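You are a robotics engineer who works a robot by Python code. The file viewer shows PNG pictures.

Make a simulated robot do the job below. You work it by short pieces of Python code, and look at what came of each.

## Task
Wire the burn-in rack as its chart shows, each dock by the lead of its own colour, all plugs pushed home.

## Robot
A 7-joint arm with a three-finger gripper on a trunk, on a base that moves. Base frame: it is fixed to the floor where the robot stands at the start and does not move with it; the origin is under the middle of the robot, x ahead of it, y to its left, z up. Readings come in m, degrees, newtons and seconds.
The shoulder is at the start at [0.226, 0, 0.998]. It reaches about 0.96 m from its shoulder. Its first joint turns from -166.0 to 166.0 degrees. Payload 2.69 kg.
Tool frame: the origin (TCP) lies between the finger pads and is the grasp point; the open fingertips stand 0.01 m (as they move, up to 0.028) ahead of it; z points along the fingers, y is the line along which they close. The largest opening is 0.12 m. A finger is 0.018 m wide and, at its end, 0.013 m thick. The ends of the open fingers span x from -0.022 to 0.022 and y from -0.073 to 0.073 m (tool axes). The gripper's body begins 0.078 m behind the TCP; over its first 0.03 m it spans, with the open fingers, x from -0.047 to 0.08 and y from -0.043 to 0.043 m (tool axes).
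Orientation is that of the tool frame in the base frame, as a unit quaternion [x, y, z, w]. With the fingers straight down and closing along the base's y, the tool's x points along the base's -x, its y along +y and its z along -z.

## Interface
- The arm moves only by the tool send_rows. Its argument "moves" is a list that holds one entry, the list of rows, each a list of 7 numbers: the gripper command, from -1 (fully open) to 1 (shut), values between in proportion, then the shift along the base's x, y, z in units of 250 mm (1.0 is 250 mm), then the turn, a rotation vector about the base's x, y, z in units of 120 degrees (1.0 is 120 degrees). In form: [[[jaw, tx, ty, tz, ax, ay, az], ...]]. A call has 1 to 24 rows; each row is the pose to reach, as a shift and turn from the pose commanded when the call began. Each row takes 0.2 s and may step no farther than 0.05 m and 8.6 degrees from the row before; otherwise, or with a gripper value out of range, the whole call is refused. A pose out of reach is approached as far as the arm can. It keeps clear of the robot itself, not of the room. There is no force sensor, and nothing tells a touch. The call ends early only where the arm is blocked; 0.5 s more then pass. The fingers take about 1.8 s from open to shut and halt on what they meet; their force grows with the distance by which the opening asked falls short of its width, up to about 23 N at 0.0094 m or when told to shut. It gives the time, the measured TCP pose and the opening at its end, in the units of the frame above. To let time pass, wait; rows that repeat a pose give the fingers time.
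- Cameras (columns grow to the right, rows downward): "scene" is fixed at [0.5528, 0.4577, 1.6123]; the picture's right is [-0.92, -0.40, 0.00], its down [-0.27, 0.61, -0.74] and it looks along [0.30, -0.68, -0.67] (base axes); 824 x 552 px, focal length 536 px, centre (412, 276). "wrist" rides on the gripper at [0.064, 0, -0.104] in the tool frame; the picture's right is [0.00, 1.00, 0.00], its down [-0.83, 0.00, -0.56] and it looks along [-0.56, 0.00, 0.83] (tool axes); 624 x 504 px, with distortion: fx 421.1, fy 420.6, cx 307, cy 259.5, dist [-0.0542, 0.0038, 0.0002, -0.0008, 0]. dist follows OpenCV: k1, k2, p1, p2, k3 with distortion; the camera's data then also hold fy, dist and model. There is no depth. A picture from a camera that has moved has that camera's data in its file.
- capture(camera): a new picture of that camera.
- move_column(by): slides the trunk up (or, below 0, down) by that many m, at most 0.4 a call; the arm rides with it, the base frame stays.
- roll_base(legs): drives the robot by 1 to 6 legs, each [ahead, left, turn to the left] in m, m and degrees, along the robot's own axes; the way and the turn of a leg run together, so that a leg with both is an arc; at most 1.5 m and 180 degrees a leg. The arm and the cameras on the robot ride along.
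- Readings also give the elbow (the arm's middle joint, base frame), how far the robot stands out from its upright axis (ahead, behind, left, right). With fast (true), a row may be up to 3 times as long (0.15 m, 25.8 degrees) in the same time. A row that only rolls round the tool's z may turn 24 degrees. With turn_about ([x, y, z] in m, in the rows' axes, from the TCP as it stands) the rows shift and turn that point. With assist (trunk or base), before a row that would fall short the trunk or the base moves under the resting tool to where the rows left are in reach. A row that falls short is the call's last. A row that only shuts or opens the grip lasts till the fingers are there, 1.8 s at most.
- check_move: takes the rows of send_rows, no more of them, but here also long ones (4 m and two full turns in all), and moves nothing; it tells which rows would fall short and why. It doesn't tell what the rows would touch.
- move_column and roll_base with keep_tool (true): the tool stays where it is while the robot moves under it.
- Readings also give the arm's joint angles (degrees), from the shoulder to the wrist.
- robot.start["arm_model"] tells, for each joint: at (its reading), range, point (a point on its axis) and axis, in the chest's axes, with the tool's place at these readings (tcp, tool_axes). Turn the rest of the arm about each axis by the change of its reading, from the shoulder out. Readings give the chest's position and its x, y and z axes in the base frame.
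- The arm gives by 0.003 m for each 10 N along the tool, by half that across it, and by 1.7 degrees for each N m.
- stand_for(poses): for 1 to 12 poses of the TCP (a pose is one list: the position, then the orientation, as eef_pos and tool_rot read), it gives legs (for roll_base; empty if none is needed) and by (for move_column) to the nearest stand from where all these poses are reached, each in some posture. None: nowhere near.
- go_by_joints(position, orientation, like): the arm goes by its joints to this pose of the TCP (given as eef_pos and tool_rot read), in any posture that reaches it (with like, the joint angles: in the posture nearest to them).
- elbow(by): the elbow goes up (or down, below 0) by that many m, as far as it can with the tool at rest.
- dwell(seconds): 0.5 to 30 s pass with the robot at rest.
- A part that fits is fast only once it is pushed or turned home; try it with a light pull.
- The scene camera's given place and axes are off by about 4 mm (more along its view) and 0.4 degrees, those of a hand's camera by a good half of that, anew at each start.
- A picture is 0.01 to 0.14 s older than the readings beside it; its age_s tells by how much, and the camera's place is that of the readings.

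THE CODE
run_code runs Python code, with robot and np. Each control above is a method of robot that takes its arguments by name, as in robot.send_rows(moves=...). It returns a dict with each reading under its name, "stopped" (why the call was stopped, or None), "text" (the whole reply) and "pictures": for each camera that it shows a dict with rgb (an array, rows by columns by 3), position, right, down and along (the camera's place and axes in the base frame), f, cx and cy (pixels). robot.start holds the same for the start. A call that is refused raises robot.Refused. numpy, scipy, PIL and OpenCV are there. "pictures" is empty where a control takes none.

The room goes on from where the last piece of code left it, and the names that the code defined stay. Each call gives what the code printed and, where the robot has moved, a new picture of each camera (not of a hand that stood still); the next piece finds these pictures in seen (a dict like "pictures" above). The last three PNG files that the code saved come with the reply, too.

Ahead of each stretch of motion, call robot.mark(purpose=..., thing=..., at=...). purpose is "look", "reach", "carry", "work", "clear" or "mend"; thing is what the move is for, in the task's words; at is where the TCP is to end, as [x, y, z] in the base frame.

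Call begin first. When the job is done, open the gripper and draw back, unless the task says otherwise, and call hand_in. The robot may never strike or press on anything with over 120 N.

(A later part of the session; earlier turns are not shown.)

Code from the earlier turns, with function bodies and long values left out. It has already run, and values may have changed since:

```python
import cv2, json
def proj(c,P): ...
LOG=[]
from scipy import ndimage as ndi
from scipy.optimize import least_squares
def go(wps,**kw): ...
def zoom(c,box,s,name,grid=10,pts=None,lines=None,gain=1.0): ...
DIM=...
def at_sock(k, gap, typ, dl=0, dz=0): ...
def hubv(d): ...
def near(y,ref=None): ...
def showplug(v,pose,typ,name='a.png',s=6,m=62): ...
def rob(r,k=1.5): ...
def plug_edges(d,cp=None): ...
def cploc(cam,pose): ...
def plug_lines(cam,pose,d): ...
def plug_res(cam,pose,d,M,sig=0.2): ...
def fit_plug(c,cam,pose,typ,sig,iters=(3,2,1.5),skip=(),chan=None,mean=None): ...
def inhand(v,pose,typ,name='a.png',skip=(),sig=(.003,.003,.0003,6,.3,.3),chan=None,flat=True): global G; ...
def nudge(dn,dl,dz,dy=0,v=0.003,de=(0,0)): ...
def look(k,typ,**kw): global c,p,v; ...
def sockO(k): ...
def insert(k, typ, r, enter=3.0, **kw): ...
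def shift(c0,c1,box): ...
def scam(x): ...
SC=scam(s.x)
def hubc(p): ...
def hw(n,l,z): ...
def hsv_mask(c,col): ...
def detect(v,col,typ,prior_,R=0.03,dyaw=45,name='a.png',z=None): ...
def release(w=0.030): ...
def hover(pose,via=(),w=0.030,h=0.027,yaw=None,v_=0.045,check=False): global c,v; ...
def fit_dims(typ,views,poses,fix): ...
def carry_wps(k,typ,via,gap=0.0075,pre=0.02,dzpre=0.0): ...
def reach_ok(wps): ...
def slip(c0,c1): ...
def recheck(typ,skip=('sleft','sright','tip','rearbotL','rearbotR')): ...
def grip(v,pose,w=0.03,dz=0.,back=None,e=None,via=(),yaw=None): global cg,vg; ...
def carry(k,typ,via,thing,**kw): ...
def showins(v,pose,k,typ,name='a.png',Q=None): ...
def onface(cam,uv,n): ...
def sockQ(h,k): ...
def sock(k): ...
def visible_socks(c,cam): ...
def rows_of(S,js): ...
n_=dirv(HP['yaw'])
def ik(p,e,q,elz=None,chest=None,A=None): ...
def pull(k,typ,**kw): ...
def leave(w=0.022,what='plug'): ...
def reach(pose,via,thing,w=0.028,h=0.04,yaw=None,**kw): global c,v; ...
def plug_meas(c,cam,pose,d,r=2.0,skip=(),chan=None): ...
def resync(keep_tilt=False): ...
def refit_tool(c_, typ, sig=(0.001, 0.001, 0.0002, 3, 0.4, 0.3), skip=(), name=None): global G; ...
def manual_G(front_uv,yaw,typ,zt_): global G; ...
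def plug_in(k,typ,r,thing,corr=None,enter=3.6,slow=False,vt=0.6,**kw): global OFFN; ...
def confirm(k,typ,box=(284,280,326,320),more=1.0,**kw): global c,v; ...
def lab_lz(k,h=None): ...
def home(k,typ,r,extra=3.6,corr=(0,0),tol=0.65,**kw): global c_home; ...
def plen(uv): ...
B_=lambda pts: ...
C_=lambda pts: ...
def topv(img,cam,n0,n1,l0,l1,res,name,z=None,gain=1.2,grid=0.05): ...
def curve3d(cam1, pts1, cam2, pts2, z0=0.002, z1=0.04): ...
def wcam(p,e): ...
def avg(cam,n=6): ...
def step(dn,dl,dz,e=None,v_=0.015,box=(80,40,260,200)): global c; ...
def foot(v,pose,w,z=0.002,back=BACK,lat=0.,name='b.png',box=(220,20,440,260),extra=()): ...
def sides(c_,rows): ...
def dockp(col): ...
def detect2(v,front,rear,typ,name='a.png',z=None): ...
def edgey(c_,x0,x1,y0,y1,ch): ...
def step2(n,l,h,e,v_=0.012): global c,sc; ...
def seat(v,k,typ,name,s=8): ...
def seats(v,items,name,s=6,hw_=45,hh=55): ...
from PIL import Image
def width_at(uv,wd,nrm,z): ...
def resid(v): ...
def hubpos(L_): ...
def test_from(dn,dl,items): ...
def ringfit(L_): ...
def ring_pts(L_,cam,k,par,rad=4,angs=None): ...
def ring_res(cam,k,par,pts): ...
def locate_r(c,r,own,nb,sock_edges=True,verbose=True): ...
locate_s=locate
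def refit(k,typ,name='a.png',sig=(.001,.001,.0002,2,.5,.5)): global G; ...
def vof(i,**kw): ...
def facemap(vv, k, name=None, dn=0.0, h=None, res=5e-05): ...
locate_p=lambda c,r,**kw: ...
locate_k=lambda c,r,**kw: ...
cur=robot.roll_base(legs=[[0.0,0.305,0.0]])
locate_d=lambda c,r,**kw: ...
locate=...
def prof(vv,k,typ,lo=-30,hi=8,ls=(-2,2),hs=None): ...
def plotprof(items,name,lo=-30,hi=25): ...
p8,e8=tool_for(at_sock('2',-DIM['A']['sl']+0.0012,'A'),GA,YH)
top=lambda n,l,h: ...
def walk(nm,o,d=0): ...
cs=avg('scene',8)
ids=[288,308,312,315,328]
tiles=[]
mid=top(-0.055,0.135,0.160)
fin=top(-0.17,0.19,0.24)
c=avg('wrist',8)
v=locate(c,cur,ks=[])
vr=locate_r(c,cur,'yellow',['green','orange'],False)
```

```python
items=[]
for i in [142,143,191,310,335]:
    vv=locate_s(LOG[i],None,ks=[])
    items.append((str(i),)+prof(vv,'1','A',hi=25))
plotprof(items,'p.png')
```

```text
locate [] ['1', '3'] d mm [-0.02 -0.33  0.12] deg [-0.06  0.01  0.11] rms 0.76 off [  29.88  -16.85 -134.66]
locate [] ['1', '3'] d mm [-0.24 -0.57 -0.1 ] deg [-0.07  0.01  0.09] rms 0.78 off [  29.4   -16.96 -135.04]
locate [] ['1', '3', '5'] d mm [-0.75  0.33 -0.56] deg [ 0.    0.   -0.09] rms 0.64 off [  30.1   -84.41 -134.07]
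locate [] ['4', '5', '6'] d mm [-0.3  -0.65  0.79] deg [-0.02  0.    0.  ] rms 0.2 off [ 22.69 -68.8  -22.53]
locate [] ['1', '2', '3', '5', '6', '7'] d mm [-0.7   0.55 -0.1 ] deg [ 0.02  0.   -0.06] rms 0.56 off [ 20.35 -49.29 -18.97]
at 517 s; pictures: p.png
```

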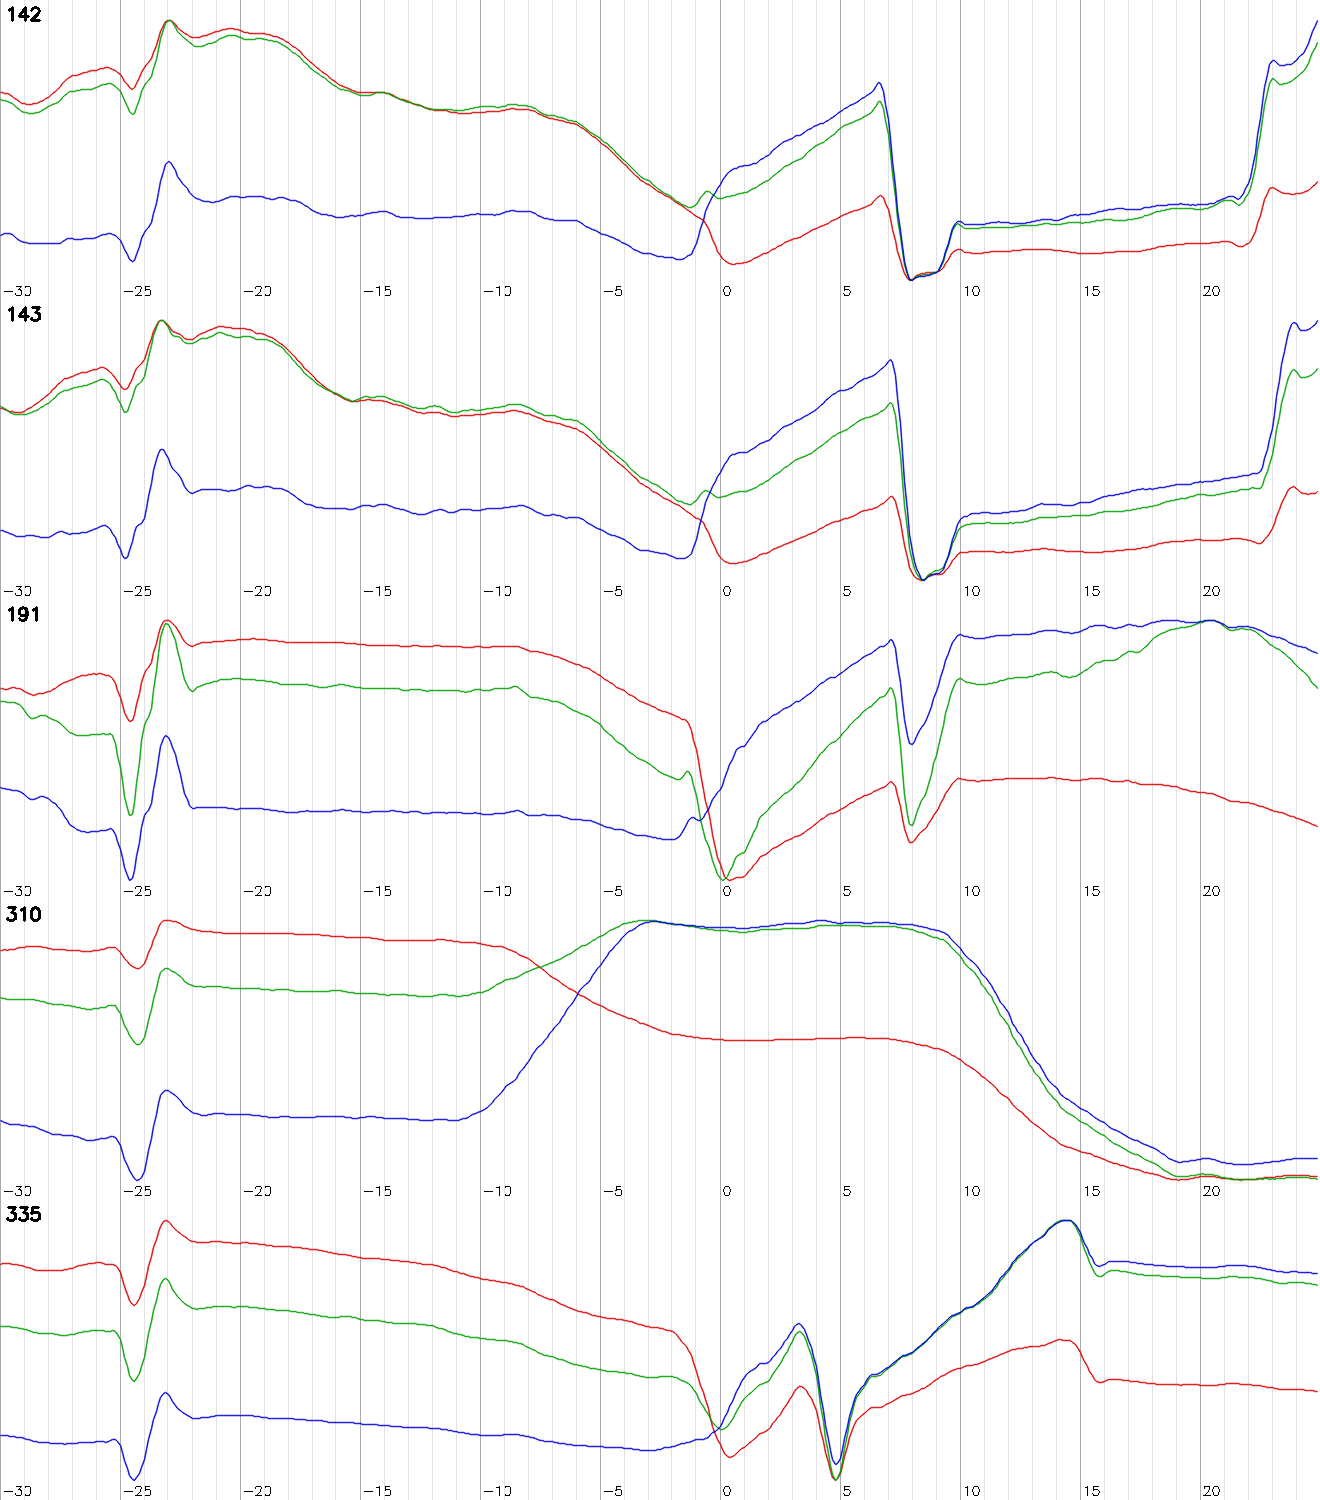

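```python
go([(fin,e8,-1,0.04)])
cs=avg('scene',8);cw=avg('wrist',4)
Image.fromarray(zoom(cs,(170,20,530,400),3,None,grid=0,gain=1.15)).save('z.png')
# sub-pixel check of the right-hand plugs against the picture taken after their last check
def sh(a,b,box):
    x0,y0,x1,y1=box;A=a['rgb'].astype(np.float32).mean(2);B=b['rgb'].astype(np.float32).mean(2)
    A=ndi.gaussian_filter(A,0.6);B=ndi.gaussian_filter(B,0.6);yy,xx=np.mgrid[y0:y1,x0:x1]
    f=lambda p:(p[2]*ndi.map_coordinates(B,[yy+p[1],xx+p[0]],order=3)+p[3]-A[y0:y1,x0:x1]).ravel()
    s=least_squares(f,[0,0,1,0],diff_step=None,x_scale=[1,1,1,50],loss='soft_l1',f_scale=3);return np.round(s.x[:2],2)
for k,t,ref in [('purple','C',308),('8','A',308),('DC','D',308),('SUP','D',308),('blue','C',308),('pink','C',312),('white','C',312)]:
    s_=at_sock(k,-DIM[t]['sl'],t);u=proj(SC if isinstance(SC,dict) and 'position' in SC else cs,s_[:3]-DIM[t]['L']*0.7*n_);x,y=np.round(u).astype(int)
    print(k,(x,y),sh(LOG[ref],cs,(x-5,y-4,x+6,y+5)))
```

```text
t 519.0 cmd [ 0.8703 -0.1161  1.114 ] [-13.6222  -0.       0.    ] err mm [ 0.9  0.5 -0.2] deg [0.07 0.06 0.47] w 0.1195 q [-47.2, 118.3, 63.8, 85.7, 61.1, 115.5, 128.2] chest z 0.9967
purple (np.int64(420), np.int64(192)) [0.06 0.58]
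8 (np.int64(423), np.int64(229)) [-0.02  0.19]
DC (np.int64(436), np.int64(219)) [-0.    0.02]
SUP (np.int64(474), np.int64(189)) [ 0.   -0.01]
blue (np.int64(392), np.int64(212)) [-0.  -0.5]
pink (np.int64(446), np.int64(173)) [ 0.06 -0.02]
white (np.int64(469), np.int64(157)) [0. 0.]
at 519 s; pictures: scene, wrist, z.png
```

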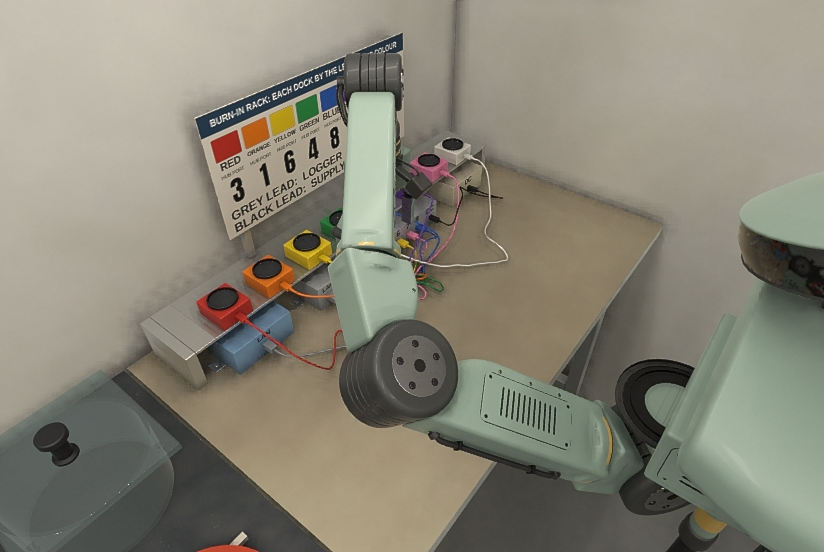

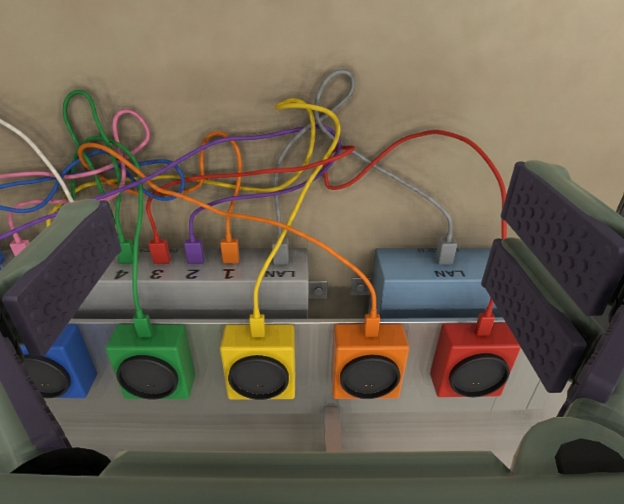

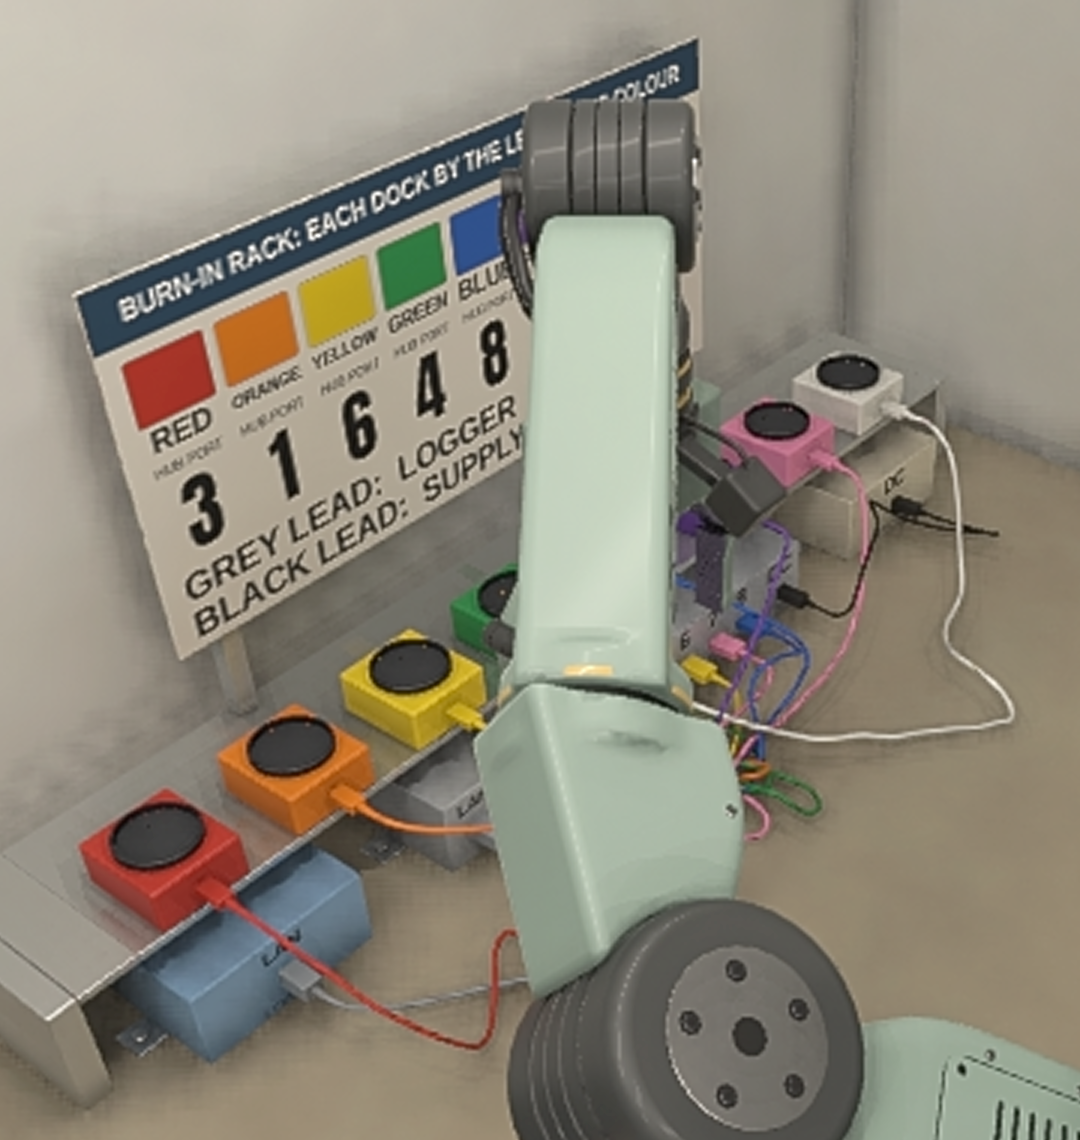

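```python
sc_ids=[i for i in range(300,len(LOG)) if LOG[i]['rgb'].shape[1]==824];print(sc_ids)
for k,t in [('purple','C'),('8','A'),('blue','C')]:
    s_=at_sock(k,-DIM[t]['sl'],t);u=proj(cs,s_[:3]-DIM[t]['L']*0.7*n_);x,y=np.round(u).astype(int)
    print(k,[(i,list(map(float,sh(LOG[308],LOG[i],(x-6,y-4,x+4,y+4))))) for i in sc_ids[1:]])
tiles=[]
for i in [308,328,sc_ids[-2]]:
    im=zoom(LOG[i],(405,180,445,240),10,None,grid=0,gain=1.3);cv2.putText(im,str(i),(5,25),0,0.8,(255,255,0),2);tiles.append(im)
Image.fromarray(np.hstack(tiles)).save('z.png')
```

```text
[308, 312, 313, 315, 318, 328, 336, 338]
purple [(312, [-0.0, 0.03]), (313, [0.0, 0.11]), (315, [-0.04, 0.09]), (318, [-0.01, 0.15]), (328, [-0.0, 0.12]), (336, [0.05, 0.1]), (338, [0.21, 0.98])]
8 [(312, [0.0, 0.0]), (313, [0.01, 0.08]), (315, [0.01, 0.09]), (318, [-0.0, 0.26]), (328, [0.0, 0.13]), (336, [-0.09, 0.31]), (338, [0.89, 0.38])]
blue [(312, [0.0, 0.04]), (313, [0.0, 0.01]), (315, [0.0, 0.05]), (318, [0.09, -0.08]), (328, [0.0, -0.0]), (336, [0.29, 0.82]), (338, [-0.0, 3.77])]
at 519 s; pictures: z.png
```

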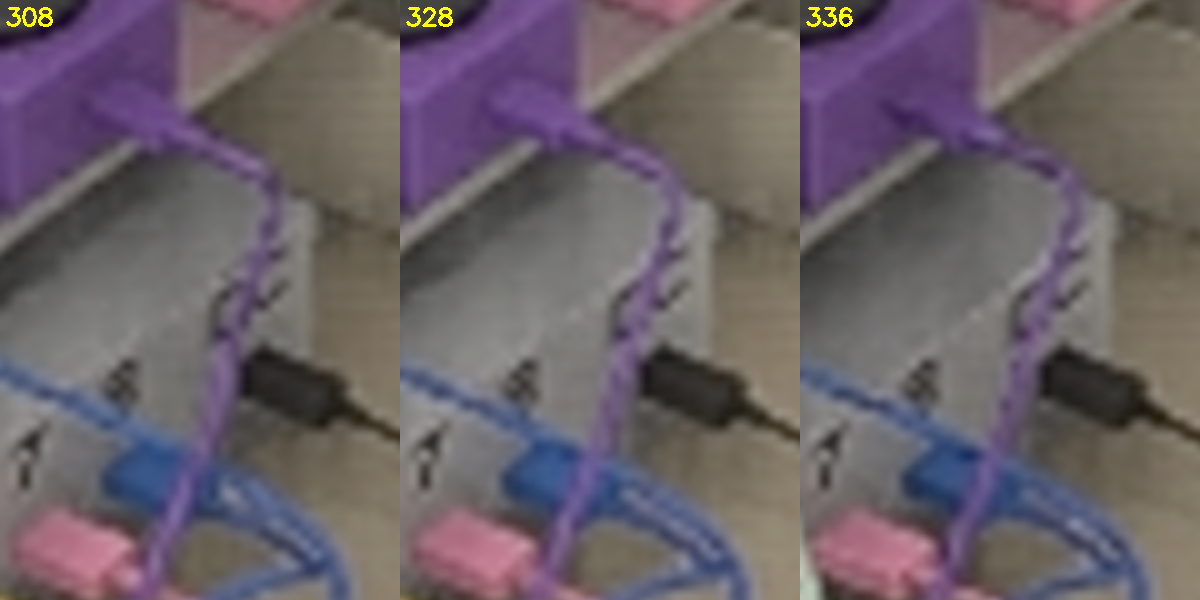

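Request:
hand_in()

```text
Handed in.
```

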